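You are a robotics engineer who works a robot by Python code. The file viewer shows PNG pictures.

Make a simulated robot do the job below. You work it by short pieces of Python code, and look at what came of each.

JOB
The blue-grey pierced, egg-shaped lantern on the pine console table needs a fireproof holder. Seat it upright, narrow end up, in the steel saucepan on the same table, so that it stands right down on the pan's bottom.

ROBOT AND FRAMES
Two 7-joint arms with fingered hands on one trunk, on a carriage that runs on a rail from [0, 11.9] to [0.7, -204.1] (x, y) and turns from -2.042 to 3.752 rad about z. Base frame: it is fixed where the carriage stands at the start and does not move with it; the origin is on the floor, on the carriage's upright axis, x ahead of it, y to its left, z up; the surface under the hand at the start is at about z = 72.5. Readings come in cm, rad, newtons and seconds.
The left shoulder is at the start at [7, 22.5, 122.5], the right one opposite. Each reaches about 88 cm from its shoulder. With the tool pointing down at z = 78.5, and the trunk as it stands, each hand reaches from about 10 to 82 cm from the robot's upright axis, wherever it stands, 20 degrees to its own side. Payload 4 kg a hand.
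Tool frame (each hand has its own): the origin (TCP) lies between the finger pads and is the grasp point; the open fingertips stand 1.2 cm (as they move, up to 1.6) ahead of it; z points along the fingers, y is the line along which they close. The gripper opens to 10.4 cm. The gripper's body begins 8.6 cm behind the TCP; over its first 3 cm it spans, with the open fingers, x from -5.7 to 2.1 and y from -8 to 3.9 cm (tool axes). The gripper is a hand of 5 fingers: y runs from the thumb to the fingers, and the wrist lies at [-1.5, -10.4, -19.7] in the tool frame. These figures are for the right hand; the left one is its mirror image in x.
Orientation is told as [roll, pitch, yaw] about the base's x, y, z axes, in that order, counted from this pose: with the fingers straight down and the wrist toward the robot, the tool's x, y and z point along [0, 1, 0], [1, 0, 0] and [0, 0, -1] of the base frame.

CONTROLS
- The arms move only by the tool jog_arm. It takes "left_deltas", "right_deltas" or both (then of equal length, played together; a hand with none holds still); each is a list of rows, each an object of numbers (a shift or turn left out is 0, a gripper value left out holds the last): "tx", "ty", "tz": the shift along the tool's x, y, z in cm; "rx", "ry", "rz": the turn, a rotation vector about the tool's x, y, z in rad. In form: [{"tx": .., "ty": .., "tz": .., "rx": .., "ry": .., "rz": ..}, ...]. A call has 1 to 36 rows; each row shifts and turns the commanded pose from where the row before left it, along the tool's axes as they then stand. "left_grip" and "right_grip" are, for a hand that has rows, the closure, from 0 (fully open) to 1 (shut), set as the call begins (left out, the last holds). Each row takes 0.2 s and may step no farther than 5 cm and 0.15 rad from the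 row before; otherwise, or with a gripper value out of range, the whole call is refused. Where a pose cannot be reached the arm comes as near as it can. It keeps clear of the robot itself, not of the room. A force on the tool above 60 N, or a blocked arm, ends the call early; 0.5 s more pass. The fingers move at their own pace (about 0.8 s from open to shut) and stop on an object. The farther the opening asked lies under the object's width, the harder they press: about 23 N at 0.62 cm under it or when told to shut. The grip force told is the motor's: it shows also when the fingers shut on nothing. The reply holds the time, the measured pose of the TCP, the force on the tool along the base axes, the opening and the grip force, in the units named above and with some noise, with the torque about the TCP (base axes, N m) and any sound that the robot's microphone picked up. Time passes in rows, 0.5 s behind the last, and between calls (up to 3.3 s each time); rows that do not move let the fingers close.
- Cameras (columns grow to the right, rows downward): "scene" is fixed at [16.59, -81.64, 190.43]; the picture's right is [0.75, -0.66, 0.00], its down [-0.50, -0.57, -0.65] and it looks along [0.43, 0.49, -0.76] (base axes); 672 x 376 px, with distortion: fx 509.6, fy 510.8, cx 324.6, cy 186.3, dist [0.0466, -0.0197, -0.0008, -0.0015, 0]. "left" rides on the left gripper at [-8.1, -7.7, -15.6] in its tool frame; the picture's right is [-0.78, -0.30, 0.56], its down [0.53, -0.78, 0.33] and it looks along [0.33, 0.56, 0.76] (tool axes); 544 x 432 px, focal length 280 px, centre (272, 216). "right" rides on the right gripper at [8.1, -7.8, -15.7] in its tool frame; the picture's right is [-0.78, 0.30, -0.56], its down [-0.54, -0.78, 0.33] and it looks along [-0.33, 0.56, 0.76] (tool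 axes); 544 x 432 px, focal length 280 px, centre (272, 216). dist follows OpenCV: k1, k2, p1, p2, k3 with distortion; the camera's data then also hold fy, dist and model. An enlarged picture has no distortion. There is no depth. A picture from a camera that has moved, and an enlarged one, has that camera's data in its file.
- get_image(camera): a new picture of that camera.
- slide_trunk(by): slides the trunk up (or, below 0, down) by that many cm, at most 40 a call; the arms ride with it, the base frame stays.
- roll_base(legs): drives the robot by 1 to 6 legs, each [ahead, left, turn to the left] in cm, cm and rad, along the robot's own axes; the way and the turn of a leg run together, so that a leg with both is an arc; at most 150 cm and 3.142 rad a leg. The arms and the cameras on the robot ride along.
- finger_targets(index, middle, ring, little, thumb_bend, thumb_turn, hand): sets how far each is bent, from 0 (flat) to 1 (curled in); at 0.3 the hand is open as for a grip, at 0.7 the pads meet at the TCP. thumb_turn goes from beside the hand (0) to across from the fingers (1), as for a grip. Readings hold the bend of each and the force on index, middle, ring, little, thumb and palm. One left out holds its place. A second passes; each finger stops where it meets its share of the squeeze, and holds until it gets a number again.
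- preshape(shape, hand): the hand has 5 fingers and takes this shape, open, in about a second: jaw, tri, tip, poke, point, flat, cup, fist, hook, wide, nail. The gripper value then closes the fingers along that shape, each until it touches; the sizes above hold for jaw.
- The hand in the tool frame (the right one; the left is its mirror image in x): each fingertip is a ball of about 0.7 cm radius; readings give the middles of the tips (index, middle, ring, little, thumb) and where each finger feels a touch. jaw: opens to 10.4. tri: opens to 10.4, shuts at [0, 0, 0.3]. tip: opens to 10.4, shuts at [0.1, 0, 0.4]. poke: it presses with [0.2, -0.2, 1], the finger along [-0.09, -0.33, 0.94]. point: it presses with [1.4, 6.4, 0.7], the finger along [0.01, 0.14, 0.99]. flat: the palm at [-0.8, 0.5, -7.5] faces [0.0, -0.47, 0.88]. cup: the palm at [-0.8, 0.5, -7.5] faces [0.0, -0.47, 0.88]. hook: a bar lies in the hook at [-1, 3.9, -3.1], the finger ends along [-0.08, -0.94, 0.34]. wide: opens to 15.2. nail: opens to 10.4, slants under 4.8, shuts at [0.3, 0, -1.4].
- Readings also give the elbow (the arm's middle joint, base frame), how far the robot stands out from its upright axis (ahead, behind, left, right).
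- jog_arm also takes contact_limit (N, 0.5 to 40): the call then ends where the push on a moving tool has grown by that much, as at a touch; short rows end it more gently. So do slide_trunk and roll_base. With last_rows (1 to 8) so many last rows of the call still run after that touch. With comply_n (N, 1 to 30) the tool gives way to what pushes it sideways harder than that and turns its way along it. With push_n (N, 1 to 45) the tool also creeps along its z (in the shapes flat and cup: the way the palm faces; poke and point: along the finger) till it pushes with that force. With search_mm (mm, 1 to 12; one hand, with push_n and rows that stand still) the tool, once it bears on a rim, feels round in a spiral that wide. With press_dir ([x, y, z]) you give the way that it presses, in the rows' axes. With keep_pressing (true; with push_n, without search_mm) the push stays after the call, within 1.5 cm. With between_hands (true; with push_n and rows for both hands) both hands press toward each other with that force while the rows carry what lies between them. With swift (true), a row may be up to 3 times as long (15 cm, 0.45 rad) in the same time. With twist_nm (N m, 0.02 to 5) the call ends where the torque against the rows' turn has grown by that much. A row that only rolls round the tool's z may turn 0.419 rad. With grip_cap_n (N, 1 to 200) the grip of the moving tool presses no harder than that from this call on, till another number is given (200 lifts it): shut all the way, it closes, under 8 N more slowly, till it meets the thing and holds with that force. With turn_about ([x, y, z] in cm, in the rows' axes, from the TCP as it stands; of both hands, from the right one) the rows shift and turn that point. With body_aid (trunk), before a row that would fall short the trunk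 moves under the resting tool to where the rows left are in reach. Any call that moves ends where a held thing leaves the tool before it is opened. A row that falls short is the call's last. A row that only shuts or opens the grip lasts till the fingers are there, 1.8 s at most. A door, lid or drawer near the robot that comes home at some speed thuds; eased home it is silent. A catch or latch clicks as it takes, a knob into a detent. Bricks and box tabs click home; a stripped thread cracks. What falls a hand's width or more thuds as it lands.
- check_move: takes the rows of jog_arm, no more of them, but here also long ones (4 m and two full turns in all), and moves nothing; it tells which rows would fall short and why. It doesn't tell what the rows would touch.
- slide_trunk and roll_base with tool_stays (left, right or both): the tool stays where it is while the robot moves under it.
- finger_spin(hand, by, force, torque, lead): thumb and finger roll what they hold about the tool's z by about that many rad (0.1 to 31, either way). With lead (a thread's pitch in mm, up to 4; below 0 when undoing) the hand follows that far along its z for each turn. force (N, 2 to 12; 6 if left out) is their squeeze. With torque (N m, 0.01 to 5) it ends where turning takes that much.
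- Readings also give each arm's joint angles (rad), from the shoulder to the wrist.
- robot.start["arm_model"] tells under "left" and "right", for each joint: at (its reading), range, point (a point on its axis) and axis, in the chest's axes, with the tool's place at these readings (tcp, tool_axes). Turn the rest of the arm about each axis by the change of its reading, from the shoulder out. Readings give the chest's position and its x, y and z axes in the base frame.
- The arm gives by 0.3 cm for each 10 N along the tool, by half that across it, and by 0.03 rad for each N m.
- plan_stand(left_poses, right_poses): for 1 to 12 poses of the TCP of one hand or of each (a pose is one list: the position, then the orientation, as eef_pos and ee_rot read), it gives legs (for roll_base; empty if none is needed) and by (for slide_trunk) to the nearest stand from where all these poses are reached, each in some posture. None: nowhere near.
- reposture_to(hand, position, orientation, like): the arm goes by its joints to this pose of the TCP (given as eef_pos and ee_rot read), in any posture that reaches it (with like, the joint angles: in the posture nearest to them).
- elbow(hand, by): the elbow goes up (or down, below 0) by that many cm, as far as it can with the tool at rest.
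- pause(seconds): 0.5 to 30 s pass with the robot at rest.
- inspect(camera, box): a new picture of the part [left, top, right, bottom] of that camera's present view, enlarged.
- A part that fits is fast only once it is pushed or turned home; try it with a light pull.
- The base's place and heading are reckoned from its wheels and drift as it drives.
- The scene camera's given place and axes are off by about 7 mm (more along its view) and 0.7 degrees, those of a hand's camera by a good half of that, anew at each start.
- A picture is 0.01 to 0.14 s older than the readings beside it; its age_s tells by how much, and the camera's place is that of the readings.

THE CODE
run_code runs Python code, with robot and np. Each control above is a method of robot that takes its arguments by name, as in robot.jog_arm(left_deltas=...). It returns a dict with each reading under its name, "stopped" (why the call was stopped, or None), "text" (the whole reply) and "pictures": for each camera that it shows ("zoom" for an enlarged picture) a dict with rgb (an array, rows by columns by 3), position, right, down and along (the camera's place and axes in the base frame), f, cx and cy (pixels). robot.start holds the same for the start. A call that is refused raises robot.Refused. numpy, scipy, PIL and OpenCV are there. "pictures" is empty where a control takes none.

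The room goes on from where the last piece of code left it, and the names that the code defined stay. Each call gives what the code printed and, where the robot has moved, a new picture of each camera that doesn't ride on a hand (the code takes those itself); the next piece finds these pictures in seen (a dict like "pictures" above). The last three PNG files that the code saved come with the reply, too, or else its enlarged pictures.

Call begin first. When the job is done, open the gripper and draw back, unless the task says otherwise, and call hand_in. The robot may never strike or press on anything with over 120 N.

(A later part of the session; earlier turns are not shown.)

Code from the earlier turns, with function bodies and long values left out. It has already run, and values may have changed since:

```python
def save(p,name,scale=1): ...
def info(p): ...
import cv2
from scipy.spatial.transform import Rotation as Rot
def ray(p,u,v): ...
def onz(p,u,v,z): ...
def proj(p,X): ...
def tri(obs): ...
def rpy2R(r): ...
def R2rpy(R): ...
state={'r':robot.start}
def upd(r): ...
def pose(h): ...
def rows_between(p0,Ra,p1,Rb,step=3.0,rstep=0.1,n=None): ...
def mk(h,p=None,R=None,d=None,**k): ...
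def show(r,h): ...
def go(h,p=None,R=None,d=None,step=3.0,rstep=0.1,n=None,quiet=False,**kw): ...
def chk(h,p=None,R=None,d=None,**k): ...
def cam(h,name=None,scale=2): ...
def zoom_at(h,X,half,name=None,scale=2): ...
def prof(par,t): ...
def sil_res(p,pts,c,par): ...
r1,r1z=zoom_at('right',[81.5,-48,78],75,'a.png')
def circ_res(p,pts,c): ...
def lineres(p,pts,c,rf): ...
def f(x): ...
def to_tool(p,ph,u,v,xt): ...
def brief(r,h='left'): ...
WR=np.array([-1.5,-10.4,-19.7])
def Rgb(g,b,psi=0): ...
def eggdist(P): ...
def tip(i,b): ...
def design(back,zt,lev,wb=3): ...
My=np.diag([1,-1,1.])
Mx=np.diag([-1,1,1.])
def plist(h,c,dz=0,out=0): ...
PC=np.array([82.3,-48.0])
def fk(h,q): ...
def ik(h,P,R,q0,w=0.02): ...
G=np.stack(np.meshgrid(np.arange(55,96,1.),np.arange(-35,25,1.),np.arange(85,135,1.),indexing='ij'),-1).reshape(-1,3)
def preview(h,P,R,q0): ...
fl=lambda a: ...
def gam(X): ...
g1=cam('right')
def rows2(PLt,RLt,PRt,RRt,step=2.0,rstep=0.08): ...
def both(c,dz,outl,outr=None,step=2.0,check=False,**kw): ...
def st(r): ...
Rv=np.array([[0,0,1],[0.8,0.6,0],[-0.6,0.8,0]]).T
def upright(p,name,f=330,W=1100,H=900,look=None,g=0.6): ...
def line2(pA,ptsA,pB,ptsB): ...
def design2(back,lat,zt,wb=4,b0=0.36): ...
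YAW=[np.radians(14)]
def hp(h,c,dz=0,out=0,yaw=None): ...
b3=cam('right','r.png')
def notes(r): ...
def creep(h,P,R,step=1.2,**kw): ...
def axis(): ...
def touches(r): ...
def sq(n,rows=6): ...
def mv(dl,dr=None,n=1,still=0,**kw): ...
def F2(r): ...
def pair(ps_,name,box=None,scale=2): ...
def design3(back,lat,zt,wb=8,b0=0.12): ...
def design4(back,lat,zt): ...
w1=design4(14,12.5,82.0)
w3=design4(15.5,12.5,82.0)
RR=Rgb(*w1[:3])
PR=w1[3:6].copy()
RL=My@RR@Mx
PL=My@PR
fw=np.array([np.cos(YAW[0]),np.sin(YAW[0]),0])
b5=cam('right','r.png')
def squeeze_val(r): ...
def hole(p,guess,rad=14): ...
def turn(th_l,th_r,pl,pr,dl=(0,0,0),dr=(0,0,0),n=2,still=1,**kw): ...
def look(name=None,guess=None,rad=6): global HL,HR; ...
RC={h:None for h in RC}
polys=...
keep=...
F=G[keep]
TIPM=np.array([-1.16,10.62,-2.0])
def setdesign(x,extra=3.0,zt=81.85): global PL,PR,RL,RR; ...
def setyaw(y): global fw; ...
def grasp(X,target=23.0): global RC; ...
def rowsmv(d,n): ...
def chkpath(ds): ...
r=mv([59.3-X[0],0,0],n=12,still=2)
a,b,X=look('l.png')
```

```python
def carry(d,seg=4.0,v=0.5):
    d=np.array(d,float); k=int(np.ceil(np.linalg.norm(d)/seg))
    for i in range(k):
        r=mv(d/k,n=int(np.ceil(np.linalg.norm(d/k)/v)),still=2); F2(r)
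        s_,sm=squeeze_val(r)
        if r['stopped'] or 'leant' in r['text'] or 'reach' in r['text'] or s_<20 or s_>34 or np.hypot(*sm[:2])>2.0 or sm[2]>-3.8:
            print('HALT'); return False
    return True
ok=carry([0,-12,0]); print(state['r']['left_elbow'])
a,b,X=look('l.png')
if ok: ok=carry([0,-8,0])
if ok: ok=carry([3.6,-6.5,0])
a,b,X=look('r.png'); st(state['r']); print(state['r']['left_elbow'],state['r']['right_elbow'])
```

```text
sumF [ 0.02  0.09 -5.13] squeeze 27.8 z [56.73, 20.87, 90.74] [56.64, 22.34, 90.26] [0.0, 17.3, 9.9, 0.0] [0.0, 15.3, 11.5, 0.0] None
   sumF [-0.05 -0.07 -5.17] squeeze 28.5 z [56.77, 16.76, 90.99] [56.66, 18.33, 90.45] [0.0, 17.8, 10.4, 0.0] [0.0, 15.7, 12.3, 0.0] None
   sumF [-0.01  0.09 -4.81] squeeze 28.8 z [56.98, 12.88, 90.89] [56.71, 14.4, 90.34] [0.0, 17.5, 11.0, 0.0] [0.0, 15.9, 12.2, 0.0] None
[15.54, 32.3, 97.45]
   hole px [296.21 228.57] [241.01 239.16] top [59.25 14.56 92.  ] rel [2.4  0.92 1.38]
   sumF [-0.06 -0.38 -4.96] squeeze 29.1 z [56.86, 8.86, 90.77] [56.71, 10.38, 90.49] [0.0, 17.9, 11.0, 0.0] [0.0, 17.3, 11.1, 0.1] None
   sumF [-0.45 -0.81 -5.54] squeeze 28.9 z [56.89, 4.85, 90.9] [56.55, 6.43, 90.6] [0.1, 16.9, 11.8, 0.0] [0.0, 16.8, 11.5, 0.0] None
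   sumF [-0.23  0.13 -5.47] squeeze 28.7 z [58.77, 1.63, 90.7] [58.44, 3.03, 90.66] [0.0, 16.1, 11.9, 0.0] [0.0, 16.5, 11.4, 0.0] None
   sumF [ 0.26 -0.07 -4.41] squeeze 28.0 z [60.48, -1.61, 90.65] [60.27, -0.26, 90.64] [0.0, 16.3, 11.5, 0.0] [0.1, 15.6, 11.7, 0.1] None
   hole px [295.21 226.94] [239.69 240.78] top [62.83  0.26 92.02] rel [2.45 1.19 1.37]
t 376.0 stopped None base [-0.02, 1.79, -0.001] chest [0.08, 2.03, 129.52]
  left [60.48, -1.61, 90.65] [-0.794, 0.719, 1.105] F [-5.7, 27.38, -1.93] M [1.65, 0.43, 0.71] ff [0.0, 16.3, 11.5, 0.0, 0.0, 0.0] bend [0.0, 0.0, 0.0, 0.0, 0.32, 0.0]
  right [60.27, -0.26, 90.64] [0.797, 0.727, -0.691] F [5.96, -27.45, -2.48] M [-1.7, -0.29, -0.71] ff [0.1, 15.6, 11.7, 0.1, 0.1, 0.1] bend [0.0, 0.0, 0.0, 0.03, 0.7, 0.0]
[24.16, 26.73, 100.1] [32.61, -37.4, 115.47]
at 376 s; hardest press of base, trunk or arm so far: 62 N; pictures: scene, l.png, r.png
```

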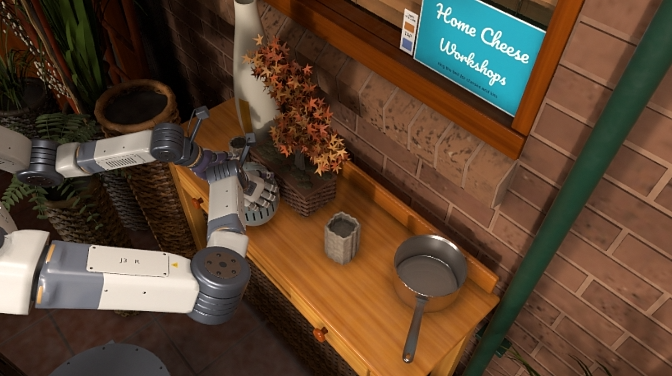

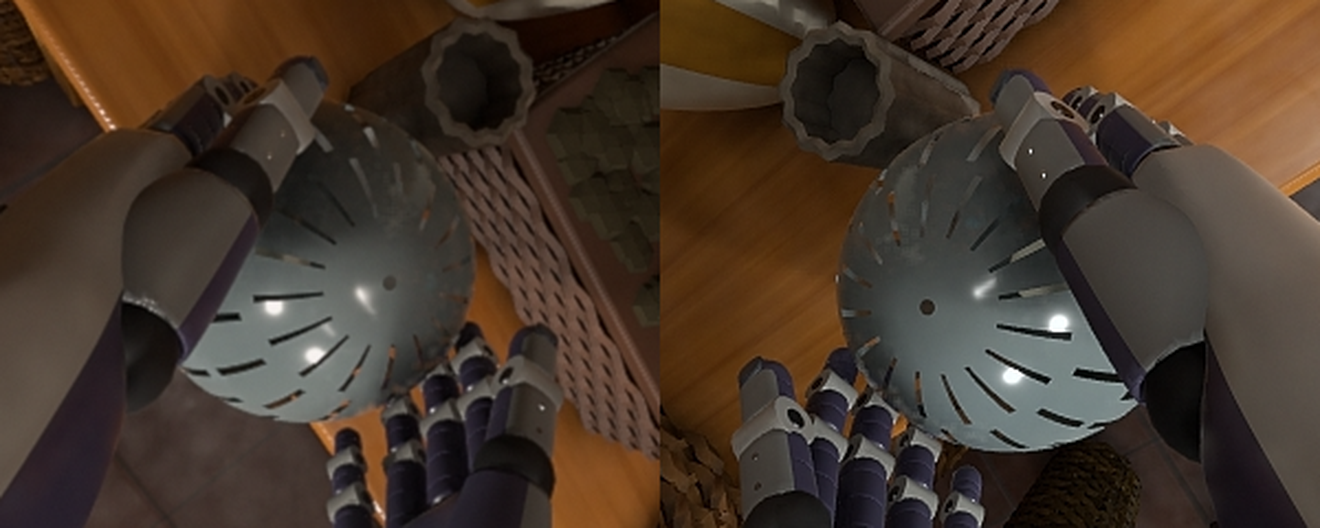

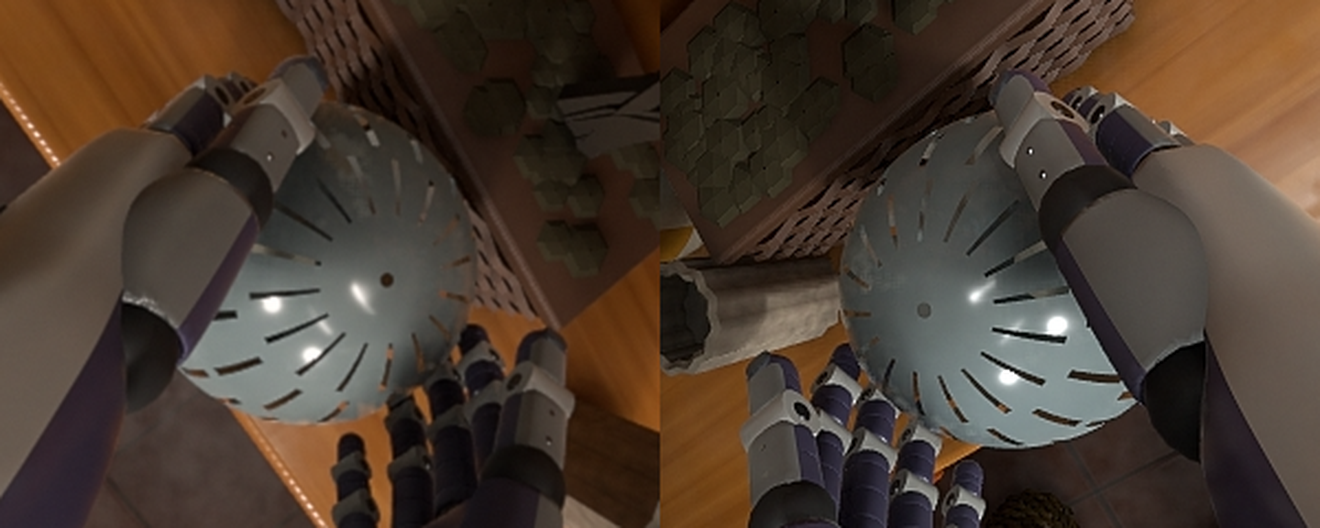

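```python
def setdown(first):
    r=mv([0,0,-first],n=int(np.ceil(first/0.3)),still=2); F2(r)
    for i in range(10):
        if squeeze_val(r)[1][2]>-0.8: break
        r=mv([0,0,-0.15],n=1,still=2)
    F2(r); return r
def release(extra=1.5):
    r=mv(axis()*2.7,-axis()*2.7,n=14,still=1)
    r=mv(axis()*extra,-axis()*extra,n=5,still=1)
    r=upd(robot.pause(seconds=1.0)); F2(r); return r
r=setdown(1.7); r=release(1.6)
a,b,X=look(guess=[62.9,0.2,89.85],rad=12)
r=upd(robot.roll_base(legs=[[0,-12,0]],tool_stays='both')); st(r)
if r['stopped'] is None and 'leant' not in r['text']:
    r=upd(robot.roll_base(legs=[[0,-12,0]],tool_stays='both')); st(r)
a,b,X=look('l.png',guess=X,rad=12); print(r['left_elbow'],r['right_elbow'],r['left_joint angles'],r['right_joint angles'])
```

```text
sumF [-0.11 -0.5  -5.22] squeeze 27.5 z [60.52, -1.54, 88.95] [60.33, -0.22, 88.98] [0.0, 16.5, 10.6, 0.1] [0.0, 15.9, 10.7, 0.0] None
   sumF [ 1.76 -1.2   1.62] squeeze 27.3 z [60.55, -1.61, 88.56] [60.36, -0.2, 88.51] [0.1, 16.8, 10.4, 0.0] [0.1, 16.7, 10.5, 0.0] None
   sumF [-0.26  0.01 -0.12] squeeze 0.0 z [59.67, 0.7, 88.91] [60.42, -2.38, 88.89] [0.0, 0.1, 0.0, 0.0] [0.0, 0.0, 0.1, 0.0] None
   hole px [318.04 244.81] [219.78 256.65] top [62.83  0.17 89.64] rel [2.79 1.01 0.74]
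t 392.3 stopped None base [0.11, -10.18, 0.002] chest [-0.08, -9.97, 129.54]
  left [59.56, 0.73, 89.06] [-0.868, 0.77, 1.019] F [-0.2, -1.4, 0.3] M [0.0, 0.02, -0.01] ff [0.0, 0.0, 0.1, 0.0, 0.0, 0.1] bend [0.0, 0.01, 0.01, 0.0, 0.32, 0.0]
  right [60.37, -2.39, 88.83] [0.872, 0.777, -0.602] F [0.0, -0.2, -0.2] M [0.03, -0.04, 0.0] ff [0.0, 0.0, 0.0, 0.0, 0.1, 0.0] bend [0.0, 0.01, 0.0, 0.02, 0.7, 0.0]
t 395.1 stopped None base [0.14, -21.72, -0.006] chest [0.1, -21.97, 129.6]
  left [59.63, 0.55, 88.94] [-0.867, 0.769, 1.018] F [0.2, -0.8, 0.3] M [0.0, -0.02, 0.0] ff [0.0, 0.0, 0.0, 0.1, 0.0, 0.0] bend [0.0, 0.01, 0.01, 0.0, 0.32, 0.0]
  right [60.39, -2.48, 88.83] [0.874, 0.775, -0.603] F [-0.3, -0.6, 0.8] M [0.01, 0.0, 0.0] ff [0.0, 0.0, 0.0, 0.0, 0.0, 0.0] bend [0.0, 0.01, 0.0, 0.02, 0.7, 0.0]
   hole px [317.76 242.03] [217.52 257.55] top [62.89  0.27 89.63] rel [2.88 1.24 0.74]
[16.61, 21.46, 104.08] [36.3, -43.12, 111.98] [0.284, 0.682, -0.452, 1.67, 0.747, -0.974, 2.014] [1.037, 0.012, -1.529, 1.077, 0.843, -0.721, 2.424]
at 395 s; hardest press of base, trunk or arm so far: 62 N; pictures: scene, l.png
```

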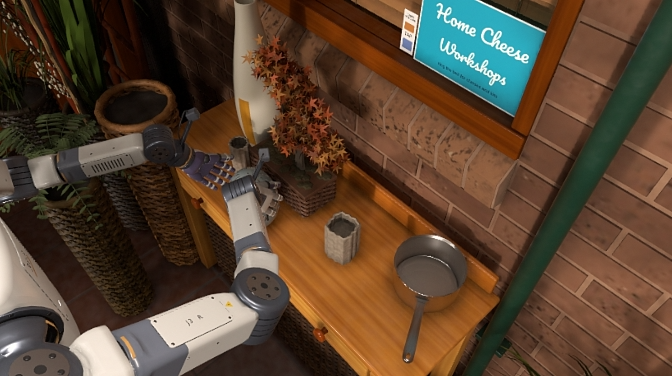

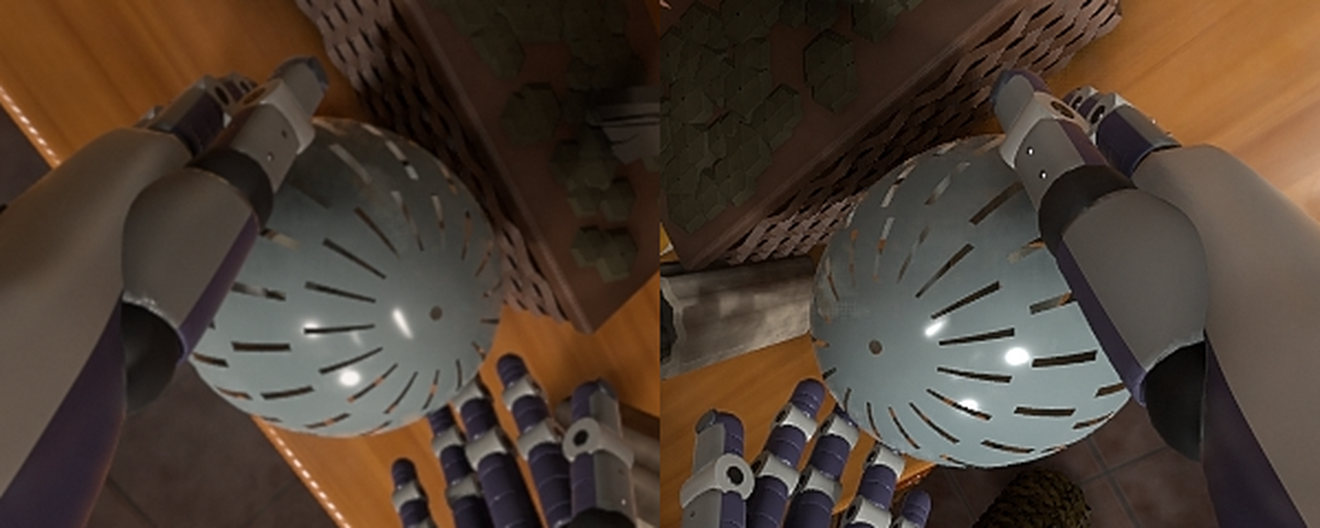

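```python
setyaw(np.radians(4))
r=both((X-axis()*0.36)[:2],0,1.3,step=0.5); notes(r)
r=grasp(X,target=22)
a,b,X=look(guess=X,rad=8)
chkpath([[0,0,2.2],[-3,0,0],[0,-34,0],[3,-6,0],[0,0,-2.2]])
r=mv([0,0,2.2],n=12,still=2); F2(r)
a,b,X=look('l.png',guess=X+[0,0,1.9])
```

```text
sumF [-1.27  0.69  2.51] squeeze 9.9 z [59.83, -0.91, 88.91] [59.88, 0.37, 88.79] [0.7, 7.3, 3.9, 0.1] [0.4, 4.6, 5.6, 0.0] None
   sumF [-1.23  0.12  0.42] squeeze 24.5 z [60.0, -1.16, 88.68] [60.06, 0.58, 88.5] [0.2, 16.3, 7.7, 0.1] [0.0, 13.9, 10.3, 0.0] None
   hole px [300.36 221.72] [237.86 233.97] top [63.07  0.18 89.94] rel [3.04 0.47 1.35]
every row is in reach
left fingertips at the last pose, as now bent (base frame): [[64.6, -35.5, 84.0], [63.3, -35.1, 81.9], [61.0, -35.4, 81.5], [57.8, -35.6, 82.4], [64.6, -35.8, 89.5]]
right fingertips at the last pose, as now bent (base frame): [[65.4, -44.5, 83.6], [64.1, -44.9, 81.5], [61.7, -45.0, 81.0], [58.4, -44.8, 82.0], [65.2, -44.1, 89.0]]
   sumF [ 0.36 -0.04 -5.43] squeeze 26.0 z [59.96, -1.15, 91.0] [60.2, 0.37, 90.48] [0.2, 16.7, 8.2, 0.0] [0.1, 15.7, 9.4, 0.0] None
   hole px [300.99 223.89] [239.61 235.91] top [63.07  0.14 91.69] rel [2.99 0.53 0.95]
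at 408 s; hardest press of base, trunk or arm so far: 62 N; pictures: scene, l.png
```

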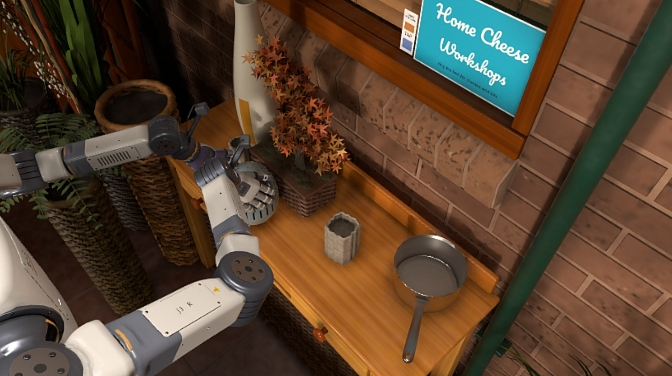

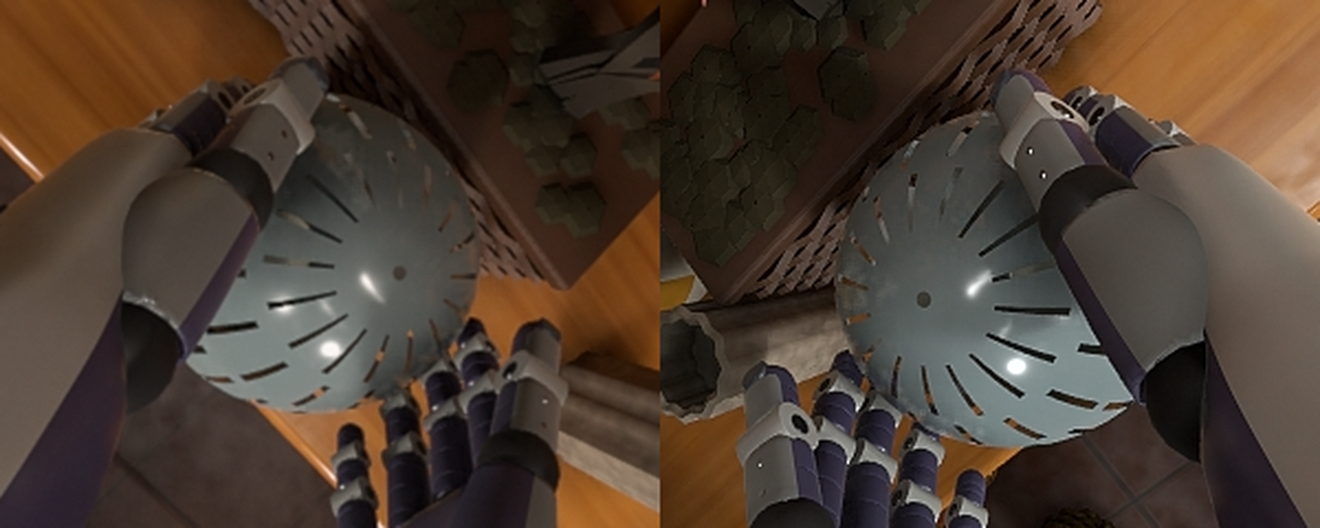

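```python
ok=carry([-3.2,-1,0])
if ok: ok=carry([0,-33,0],seg=5.5,v=0.6)
a,b,X=look('l.png')
if ok: ok=carry([3.0,-6,0])
a,b,X=look(); save(a,'l.png',2); save(b,'r.png',2); st(state['r']); print(state['r']['left_elbow'],state['r']['right_elbow'])
```

```text
sumF [-0.01 -0.3  -5.12] squeeze 26.0 z [56.77, -2.2, 91.02] [56.93, -0.6, 90.52] [0.1, 17.2, 8.3, 0.0] [0.0, 16.0, 9.6, 0.1] None
   sumF [-0.22 -0.2  -5.12] squeeze 26.6 z [56.82, -7.68, 90.89] [56.84, -6.11, 90.31] [0.0, 17.6, 8.2, 0.0] [0.0, 16.4, 9.5, 0.1] None
   sumF [-0.24  0.13 -4.78] squeeze 26.8 z [56.88, -13.09, 90.86] [56.94, -11.55, 90.36] [0.0, 18.0, 8.3, 0.0] [0.1, 16.9, 9.2, 0.1] None
   sumF [-0.1   0.23 -5.19] squeeze 27.2 z [56.82, -18.71, 90.9] [57.01, -17.04, 90.27] [0.0, 18.4, 7.9, 0.1] [0.0, 17.5, 8.9, 0.0] None
   sumF [-0.23  0.22 -5.29] squeeze 27.0 z [56.86, -24.24, 90.81] [57.15, -22.61, 90.37] [0.0, 18.1, 8.4, 0.1] [0.0, 17.9, 8.8, 0.0] None
   sumF [ 0.58  0.25 -5.5 ] squeeze 28.0 z [56.79, -29.93, 90.59] [57.16, -28.08, 90.46] [0.1, 17.3, 9.3, 0.0] [0.0, 18.2, 8.5, 0.0] None
   sumF [ 0.37  0.29 -5.55] squeeze 27.8 z [56.92, -35.44, 90.56] [57.17, -33.57, 90.42] [0.1, 17.0, 10.0, 0.1] [0.1, 17.5, 9.5, 0.0] None
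   hole px [299.08 220.69] [239.95 234.85] top [ 60.09 -33.89  91.52] rel [3.04 0.62 1.03]
   sumF [-0.21  0.21 -5.73] squeeze 27.5 z [58.57, -38.21, 90.44] [58.69, -36.55, 90.52] [0.0, 17.2, 9.8, 0.1] [0.1, 17.4, 9.3, 0.1] None
   sumF [ 0.28 -0.2  -5.41] squeeze 27.9 z [60.03, -41.31, 90.54] [60.13, -39.66, 90.51] [0.0, 17.4, 9.5, 0.0] [0.0, 18.3, 8.8, 0.0] None
   hole px [299.98 221.69] [238.89 233.99] top [ 63.14 -39.77  91.53] rel [3.06 0.71 1.01]
t 430.6 stopped None base [0.14, -21.69, -0.006] chest [0.05, -21.92, 129.46]
  left [60.03, -41.31, 90.54] [-0.789, 0.714, 0.978] F [-2.34, 27.69, -2.71] M [1.66, 0.2, 0.76] ff [0.0, 17.4, 9.5, 0.0, 0.0, 0.1] bend [0.0, 0.0, 0.01, 0.0, 0.32, 0.0]
  right [60.13, -39.66, 90.51] [0.793, 0.724, -0.833] F [2.62, -27.89, -2.7] M [-1.67, -0.07, -0.75] ff [0.0, 18.3, 8.8, 0.0, 0.1, 0.1] bend [0.0, 0.0, 0.0, 0.03, 0.7, 0.0]
[33.36, -4.18, 108.01] [25.66, -69.87, 116.59]
at 431 s; hardest press of base, trunk or arm so far: 62 N; pictures: scene, l.png, r.png
```

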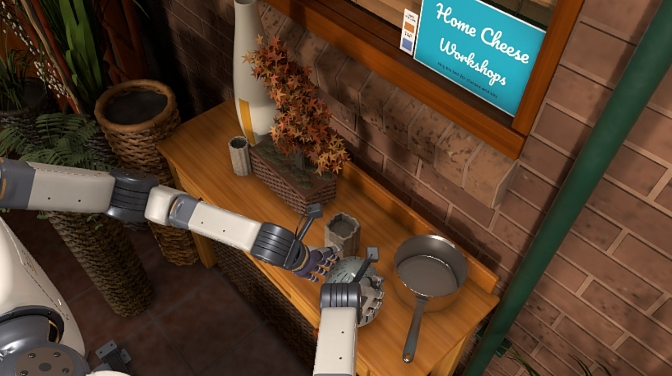

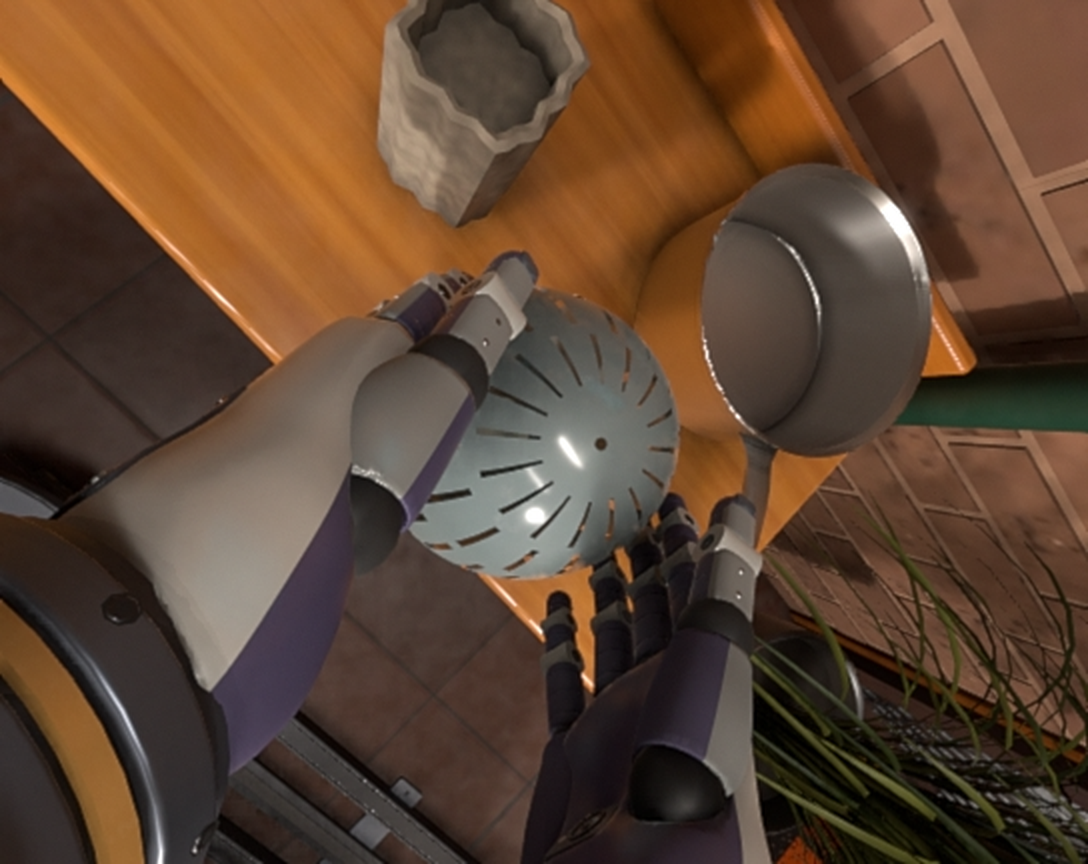

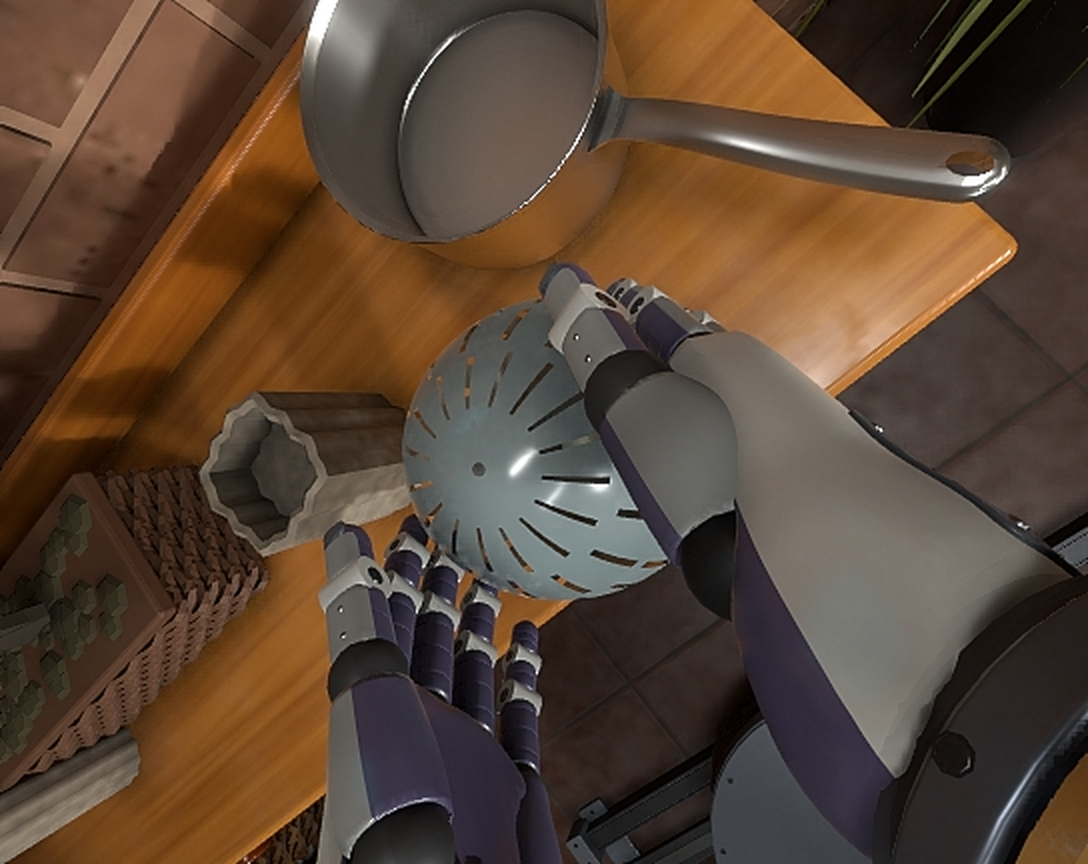

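```python
aP,bP=a,b
ok=carry([1.4,-0.6,0])
r=setdown(1.4); r=release(1.6)
a,b,X=look(guess=[64.5,-40.4,89.75],rad=12); Xrest=X.copy()
u=upright(a,'a.png',f=600,look=[55,-95,75],g=0.7); print(info(u)); aQ=a
z=robot.inspect(camera='scene',box=[440,270,672,376])['pictures']['zoom']; save(z,'z.png',2); zq=z
```

```text
sumF [ 0.34 -0.13 -5.28] squeeze 27.2 z [61.57, -41.75, 90.53] [61.53, -40.3, 90.49] [0.0, 18.1, 8.2, 0.1] [0.0, 17.6, 8.6, 0.1] None
   sumF [ 0.32  0.68 -5.41] squeeze 26.2 z [61.57, -41.77, 89.26] [61.62, -40.12, 89.1] [0.0, 18.0, 7.7, 0.0] [0.0, 17.5, 8.1, 0.1] None
   sumF [-0.63  0.41 -0.11] squeeze 25.7 z [61.5, -41.77, 88.75] [61.67, -40.18, 88.76] [0.1, 17.1, 8.4, 0.0] [0.1, 17.7, 7.9, 0.0] None
   sumF [ 0.13  0.04 -0.39] squeeze -0.1 z [60.93, -39.52, 89.15] [61.47, -42.35, 88.93] [0.1, 0.0, 0.1, 0.0] [0.0, 0.0, 0.0, 0.0] None
   hole px [319.56 237.38] [220.34 253.51] top [ 64.25 -40.06  89.86] rel [3.05 0.87 0.82]
{'position': array([ 59.19, -30.88, 106.22]), 'along': array([-0.06, -0.9 , -0.44]), 'right': array([-1.  ,  0.07,  0.  ]), 'down': array([ 0.03,  0.44, -0.9 ]), 'f': 600, 'cx': 550.0, 'cy': 450.0}
at 444 s; hardest press of base, trunk or arm so far: 62 N; pictures: scene, a.png, z.png
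```

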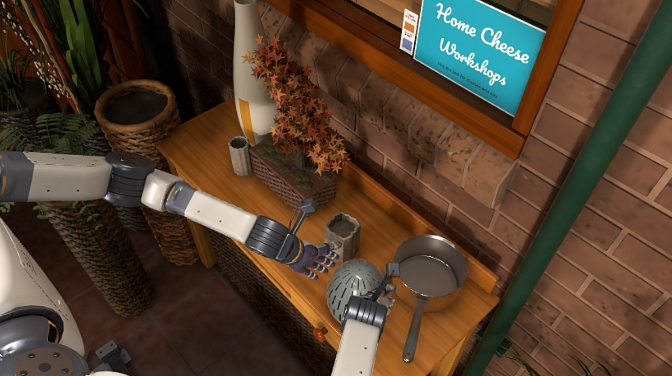

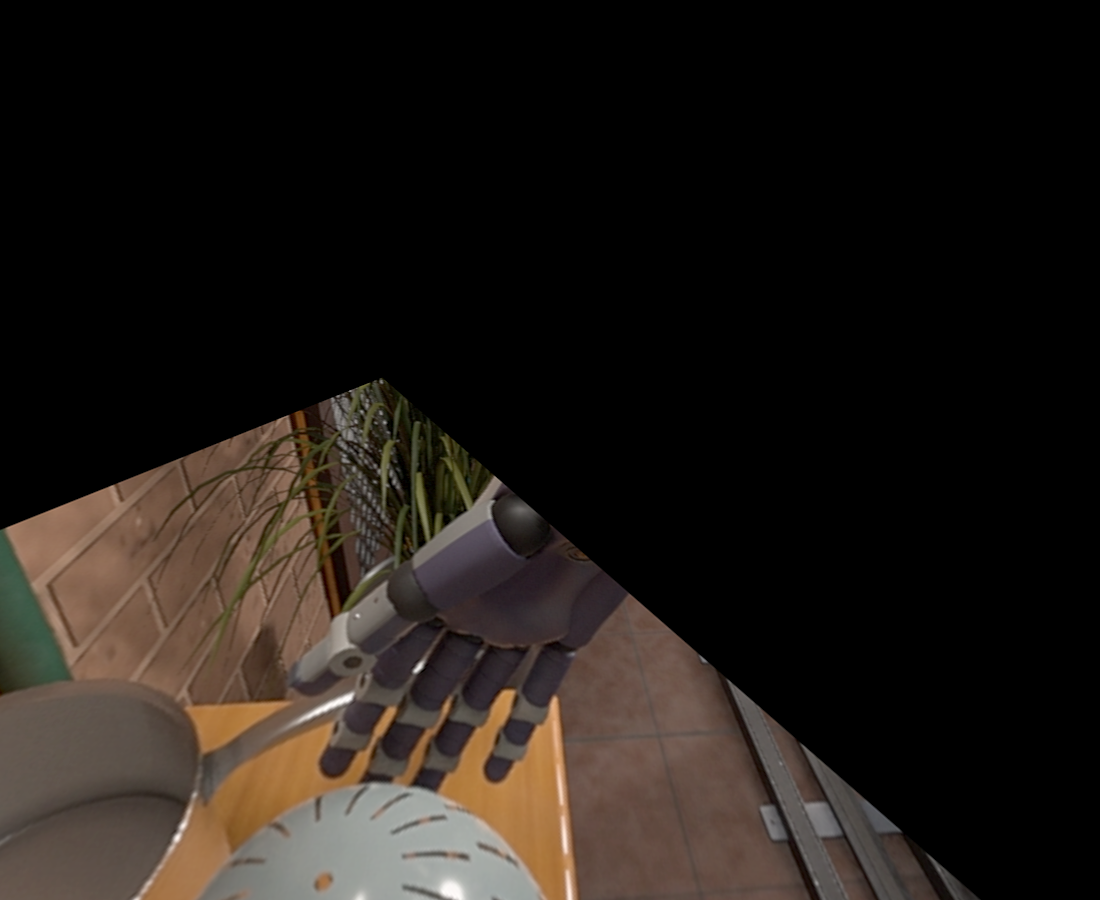

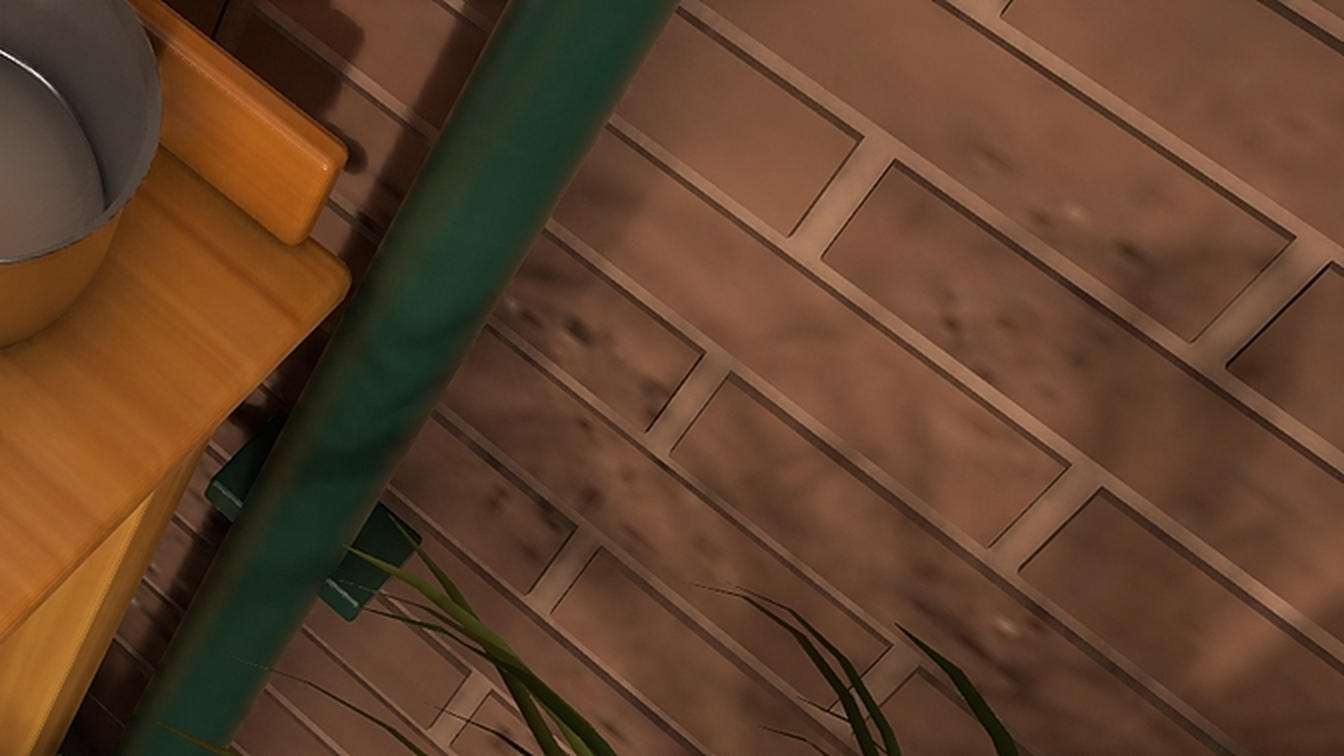

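```python
r=both((55,-40),7,2.5,step=1.0,contact_limit=4); st(r)
r=go('left',p=[48,-24,100],step=2,quiet=True); notes(r)
Rvl=My@Rv@Mx
chk('left',p=[47,-14,104],R=Rvl)
r=go('left',p=[47,-14,104],R=Rvl,step=2,quiet=True); st(r); print(r['left_joint angles'],r['left_elbow'],r['right_elbow'])
w_1=cam('left'); uA=upright(w_1,'a.png',f=700,look=[45,-100,85],g=0.7); print(info(uA))
```

```text
t 448.9 stopped None base [0.14, -21.69, -0.006] chest [0.04, -21.94, 129.55]
  left [51.43, -37.61, 95.97] [-0.862, 0.767, 0.889] F [-0.4, -0.6, 1.0] M [0.02, -0.02, 0.01] ff [0.1, 0.0, 0.1, 0.0, 0.1, 0.0] bend [0.0, 0.0, 0.01, 0.0, 0.32, 0.0]
  right [51.99, -42.56, 95.96] [0.865, 0.775, -0.747] F [0.3, 0.4, 0.1] M [0.01, 0.05, 0.03] ff [0.0, 0.0, 0.0, 0.0, 0.1, 0.0] bend [0.0, 0.0, 0.0, 0.02, 0.7, 0.0]
every row is in reach
left fingertips at the last pose, as now bent (base frame): [[56.2, -17.9, 105.2], [56.7, -18.9, 103.0], [56.3, -17.9, 100.9], [55.3, -15.7, 98.6], [54.4, -13.7, 108.2]]
t 455.1 stopped None base [0.14, -21.69, -0.006] chest [0.09, -22.07, 129.43]
  left [47.0, -13.87, 104.22] [-1.569, -0.004, -0.644] F [0.1, 0.2, 0.2] M [0.04, -0.01, -0.02] ff [0.0, 0.0, 0.0, 0.0, 0.0, 0.0] bend [0.0, 0.0, 0.01, 0.0, 0.32, 0.0]
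  right [51.96, -42.55, 95.96] [0.865, 0.775, -0.745] F [-0.3, -0.4, -0.1] M [-0.01, 0.02, 0.04] ff [0.1, 0.0, 0.0, 0.1, 0.0, 0.0] bend [0.0, 0.0, 0.0, 0.02, 0.7, 0.0]
[0.485, 0.675, -0.695, 1.471, 2.414, -1.117, -0.075] [21.22, 20.96, 106.26] [18.52, -75.04, 120.96]
{'position': array([ 50.11,   3.06, 112.2 ]), 'along': array([-0.05, -0.97, -0.25]), 'right': array([-1.  ,  0.05,  0.  ]), 'down': array([ 0.01,  0.25, -0.97]), 'f': 700, 'cx': 550.0, 'cy': 450.0}
at 455 s; hardest press of base, trunk or arm so far: 62 N; pictures: scene, a.png
```

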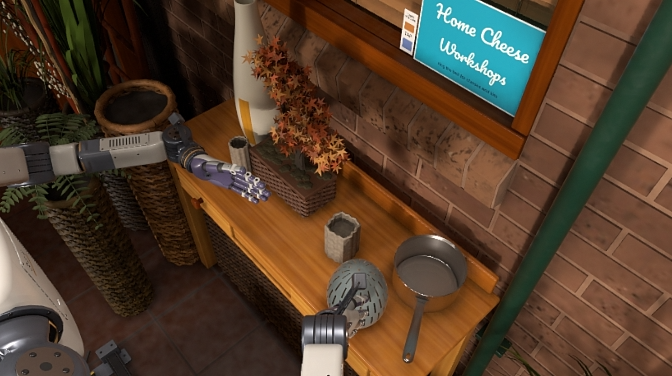

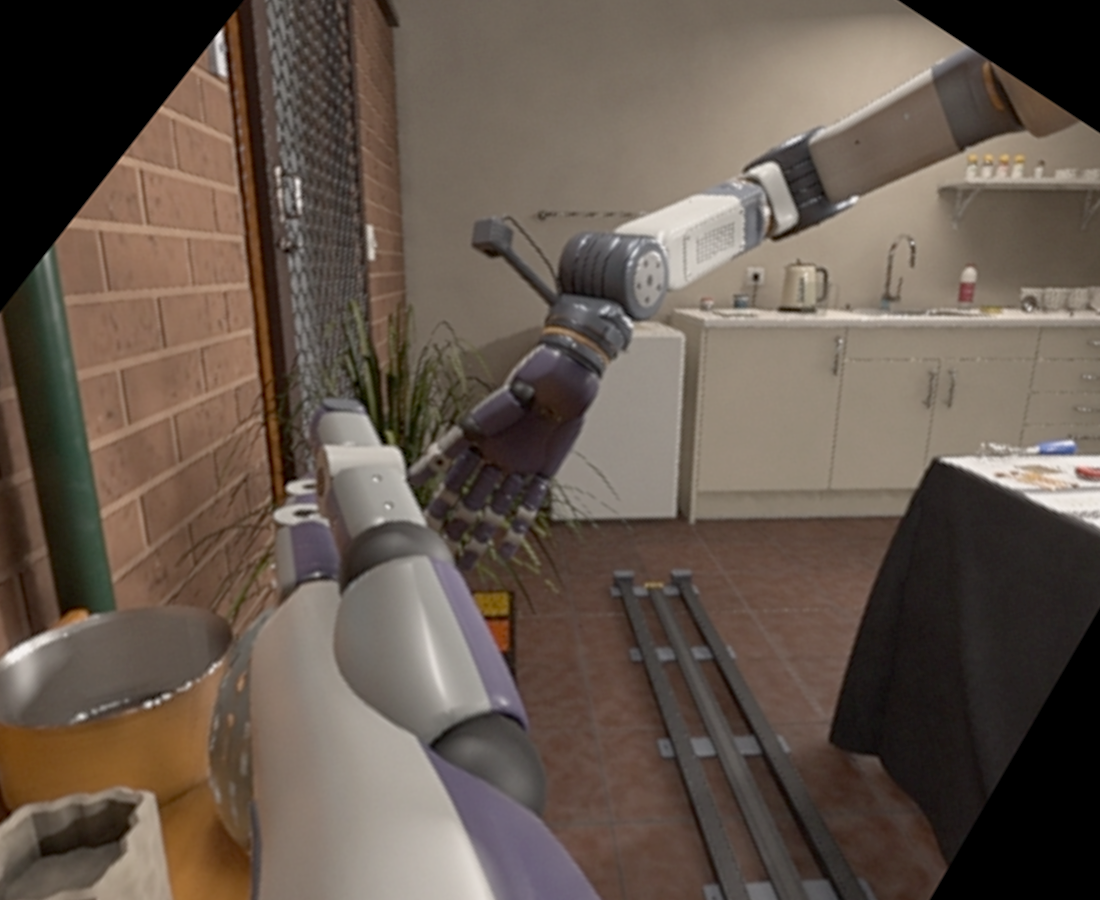

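```python
zA=robot.inspect(camera='left',box=[200,130,420,305])['pictures']['zoom']
r=go('right',p=[47,-40,96],step=2,quiet=True); notes(r)
def zoomlook(h,Xp,half):
    p=cam(h); u,v=proj(p,Xp)[0]; box=[int(max(0,u-half*1.26)),int(max(0,v-half)),int(min(544,u+half*1.26)),int(min(432,v+half))]
    return robot.inspect(camera=h,box=box)['pictures']['zoom']
r=go('left',p=[48,-22,116],R=Rot.from_euler('x',0.5).as_matrix()@Rot.from_euler('z',-0.25).as_matrix()@Rvl,step=2,quiet=True); notes(r)
w_2=zoomlook('left',[65,-100,85],110); uB=upright(w_2,'b.png',f=1000,look=[65,-100,85],g=0.7); print(info(uB))
```

```text
{'position': array([ 55.36, -12.23, 130.65]), 'along': array([ 0.1 , -0.88, -0.46]), 'right': array([-0.99, -0.11,  0.  ]), 'down': array([-0.05,  0.46, -0.89]), 'f': 1000, 'cx': 550.0, 'cy': 450.0}
at 458 s; hardest press of base, trunk or arm so far: 62 N; pictures: scene, b.png
```

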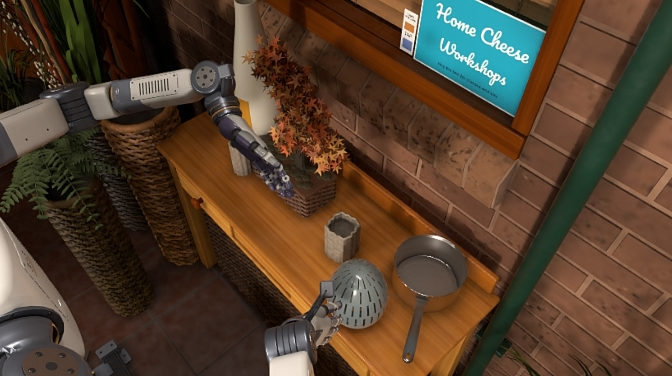

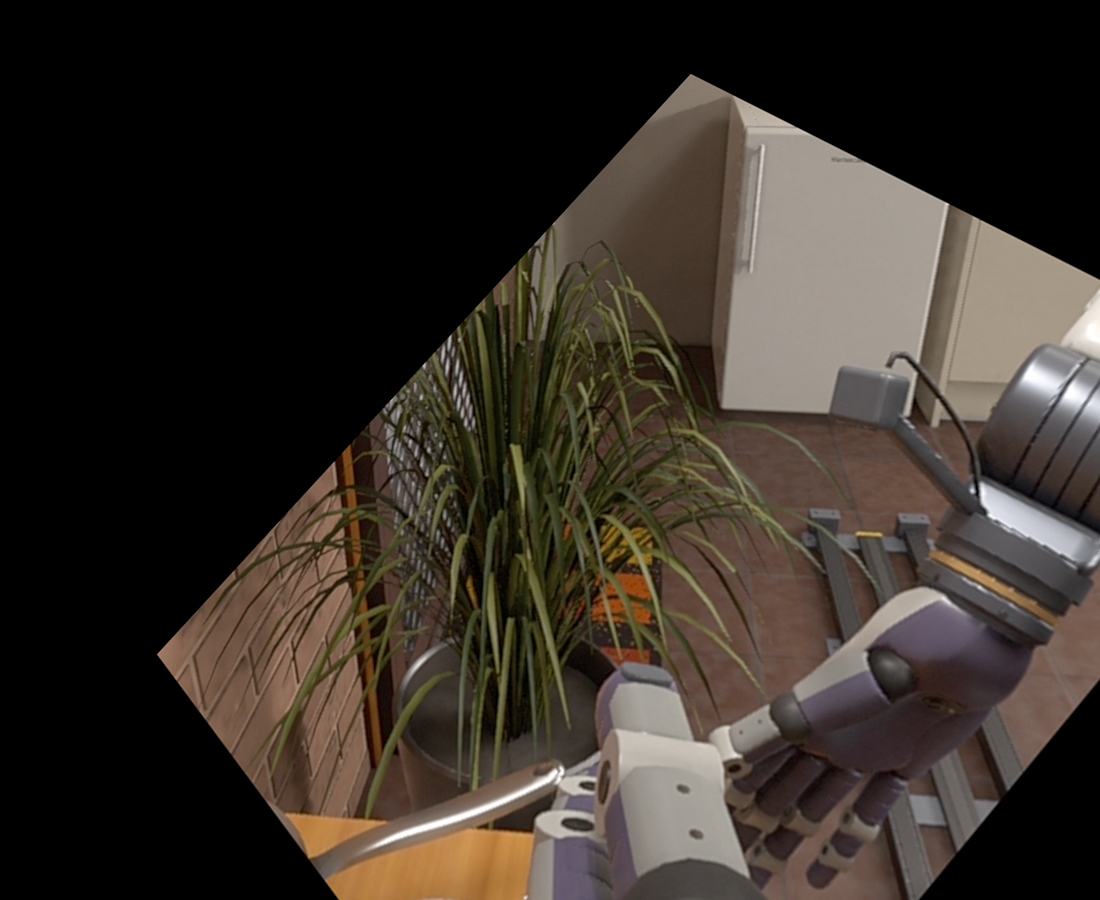

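```python
print('pot',tri([(uB,510,712),(r1,620/2,775/2)]))
print('blade tips',tri([(uB,858,515),(uA,622,492)]), tri([(uB,600,243),(uA,447,322)]))
setdesign(w3,extra=3.0,zt=81.95)
setyaw(0.0)
P,R=hp('left',(52,-12),14,3); r=go('left',p=P,R=R,step=2,quiet=True); notes(r)
r=both((52,-20),14,3,step=2); st(r); print(r['left_elbow'],r['right_elbow'],r['left_joint angles'],r['right_joint angles'])
r=upd(robot.roll_base(legs=[[0,-26,0]],contact_limit=5)); st(r)
```

```text
pot (array([  66.25, -105.16,   46.62]), [array([34.4, -1.7]), array([  1.2, -16.4])])
blade tips (array([  32.93, -105.68,   76.19]), [array([ 0.5, -0.1]), array([-0.3,  0.1])]) (array([  60.88, -108.89,  103.6 ]), [array([ 1.5, -0.3]), array([-0.9,  0.2])])
wrist [-15.85 -11.3  103.61] ring [-1.67 -7.32 81.41]
t 464.3 stopped None base [0.14, -21.69, -0.006] chest [0.03, -21.93, 129.52]
  left [48.09, -17.04, 102.49] [-0.918, 0.711, 0.761] F [0.3, 0.2, 0.3] M [0.01, 0.03, -0.02] ff [0.0, 0.1, 0.1, 0.0, 0.1, 0.0] bend [0.0, 0.0, 0.01, 0.0, 0.32, 0.0]
  right [48.19, -22.88, 102.56] [0.908, 0.705, -0.763] F [-0.1, -0.9, -0.7] M [0.02, -0.02, -0.01] ff [0.1, 0.0, 0.0, 0.1, 0.0, 0.1] bend [0.0, 0.0, 0.0, 0.02, 0.7, 0.0]
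[25.8, 24.23, 113.5] [28.34, -64.8, 112.54] [0.834, 0.831, -1.185, 2.257, 0.609, -1.183, 2.719] [0.869, 0.695, -1.223, 2.217, 0.569, -1.267, 2.756]
t 469.9 stopped None base [0.25, -48.02, -0.005] chest [0.2, -47.87, 129.44]
  left [48.17, -43.06, 102.59] [-0.916, 0.709, 0.763] F [0.6, 0.1, 0.5] M [0.02, 0.01, -0.01] ff [0.0, 0.0, 0.1, 0.0, 0.1, 0.1] bend [0.0, 0.0, 0.01, 0.0, 0.32, 0.0]
  right [48.35, -48.92, 102.44] [0.909, 0.705, -0.763] F [0.1, -0.1, -0.2] M [0.0, 0.03, 0.03] ff [0.1, 0.1, 0.0, 0.1, 0.1, 0.1] bend [0.0, 0.0, 0.0, 0.02, 0.7, 0.0]
at 470 s; hardest press of base, trunk or arm so far: 62 N; pictures: scene
```

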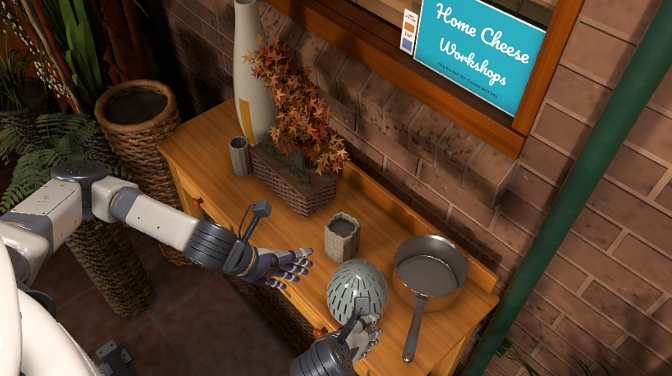

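```python
r=both((64,-46),13.5,2,step=1.5,contact_limit=4); notes(r)
r=upd(robot.slide_trunk(by=-18,tool_stays='both')); st(r); print(r['left_elbow'],r['right_elbow'],r['left_joint angles'],r['right_joint angles'])
def chkposes(seq):
    L_=[];R_=[]; cur={h:pose(h) for h in ['left','right']}
    for c,dz,out in seq:
        tg={h:hp(h,c,dz,out) for h in cur}
        n=int(max(np.ceil(max(np.linalg.norm(tg[h][0]-cur[h][0]) for h in cur)/3.5),1))
        L_+=rows_between(*cur['left'],*tg['left'],n=n); R_+=rows_between(*cur['right'],*tg['right'],n=n); cur=tg
    print(len(L_),robot.check_move(left_deltas=L_,right_deltas=R_)['text'])
E3=(64.3,-40.4)
chkposes([(E3,0,1.5),(E3,0,-2.5),(E3,11.5,-2.5),((82.8,-48),11.5,-2.5),((82.8,-48),0,-2.5),((82.8,-48),0,1.5),((82.8,-48),10,2)])
```

```text
t 478.6 stopped None base [0.25, -48.02, -0.005] chest [0.05, -47.82, 111.69]
  left [60.36, -44.15, 102.06] [-0.918, 0.71, 0.761] F [0.2, 0.1, -0.6] M [0.02, 0.0, 0.0] ff [0.1, 0.1, 0.1, 0.1, 0.0, 0.0] bend [0.0, 0.0, 0.01, 0.0, 0.32, 0.0]
  right [60.19, -47.87, 102.34] [0.92, 0.707, -0.763] F [0.5, 0.8, 0.1] M [-0.01, 0.05, 0.01] ff [0.1, 0.0, 0.1, 0.0, 0.0, 0.1] bend [0.0, 0.0, 0.0, 0.02, 0.7, 0.0]
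[34.55, -6.95, 104.43] [36.5, -86.15, 104.16] [1.276, 0.641, -1.03, 1.887, 1.08, -1.37, 2.48] [1.288, 0.529, -1.044, 1.857, 1.021, -1.41, 2.536]
26 every row is in reach
left fingertips at the last pose, as now bent (base frame): [[84.5, -39.0, 94.1], [83.5, -38.7, 91.9], [81.2, -38.6, 91.4], [77.9, -38.5, 92.0], [84.2, -39.4, 99.5]]
right fingertips at the last pose, as now bent (base frame): [[84.6, -57.1, 94.0], [83.5, -57.3, 91.7], [81.2, -57.4, 91.3], [77.9, -57.1, 92.0], [84.1, -56.5, 99.5]]
at 479 s; hardest press of base, trunk or arm so far: 62 N; pictures: scene
```

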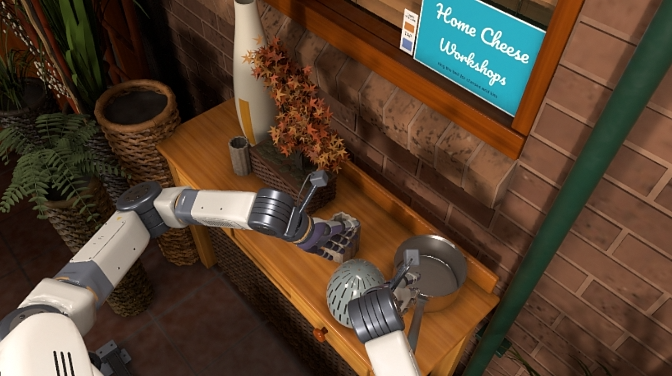

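```python
def creep2(c,dz,out,seg=3.0):
    P0={h:pose(h)[0] for h in ['left','right']}; T={h:hp(h,c,dz,out) for h in P0}
    k=int(np.ceil(max(np.linalg.norm(T[h][0]-P0[h]) for h in P0)/seg))
    for i in range(1,k+1):
        tl=[(P0[h]+(T[h][0]-P0[h])*i/k,T[h][1]) for h in ['left','right']]
        a_,b_=rows2(*tl[0],*tl[1],step=0.5)
        r=upd(robot.jog_arm(left_deltas=a_,right_deltas=b_,contact_limit=3)); notes(r)
        if r['stopped'] or 'leant' in r['text']: st(r); return False
    return True
ok=creep2((74,-48),12.5,0)
pa1=cam('left'); pb1=cam('right')
if ok: ok=creep2(PC,11.5,-0.5)
st(state['r']); r=state['r']; print(r['left_elbow'],r['right_elbow'],r['left_joint angles'],r['right_joint angles'])
pa2=cam('left','l.png'); pb2=cam('right','r.png')
```

```text
t 490.9 stopped None base [0.25, -48.02, -0.005] chest [0.15, -47.79, 111.53]
  left [78.49, -48.6, 100.03] [-0.917, 0.711, 0.759] F [0.1, 0.7, -0.2] M [-0.04, 0.01, -0.03] ff [0.0, 0.0, 0.0, 0.1, 0.1, 0.0] bend [0.0, 0.0, 0.01, 0.0, 0.32, 0.0]
  right [78.48, -47.38, 100.26] [0.917, 0.712, -0.765] F [-0.5, -0.1, -0.7] M [-0.01, 0.0, 0.0] ff [0.0, 0.1, 0.1, 0.0, 0.0, 0.0] bend [0.0, 0.0, 0.0, 0.02, 0.7, 0.0]
[40.44, -20.09, 106.66] [40.56, -75.49, 106.77] [1.403, 0.209, -1.052, 0.953, 1.108, -1.148, 2.005] [1.401, 0.199, -1.037, 0.944, 1.098, -1.157, 2.0]
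at 491 s; hardest press of base, trunk or arm so far: 62 N; pictures: scene, l.png, r.png
```

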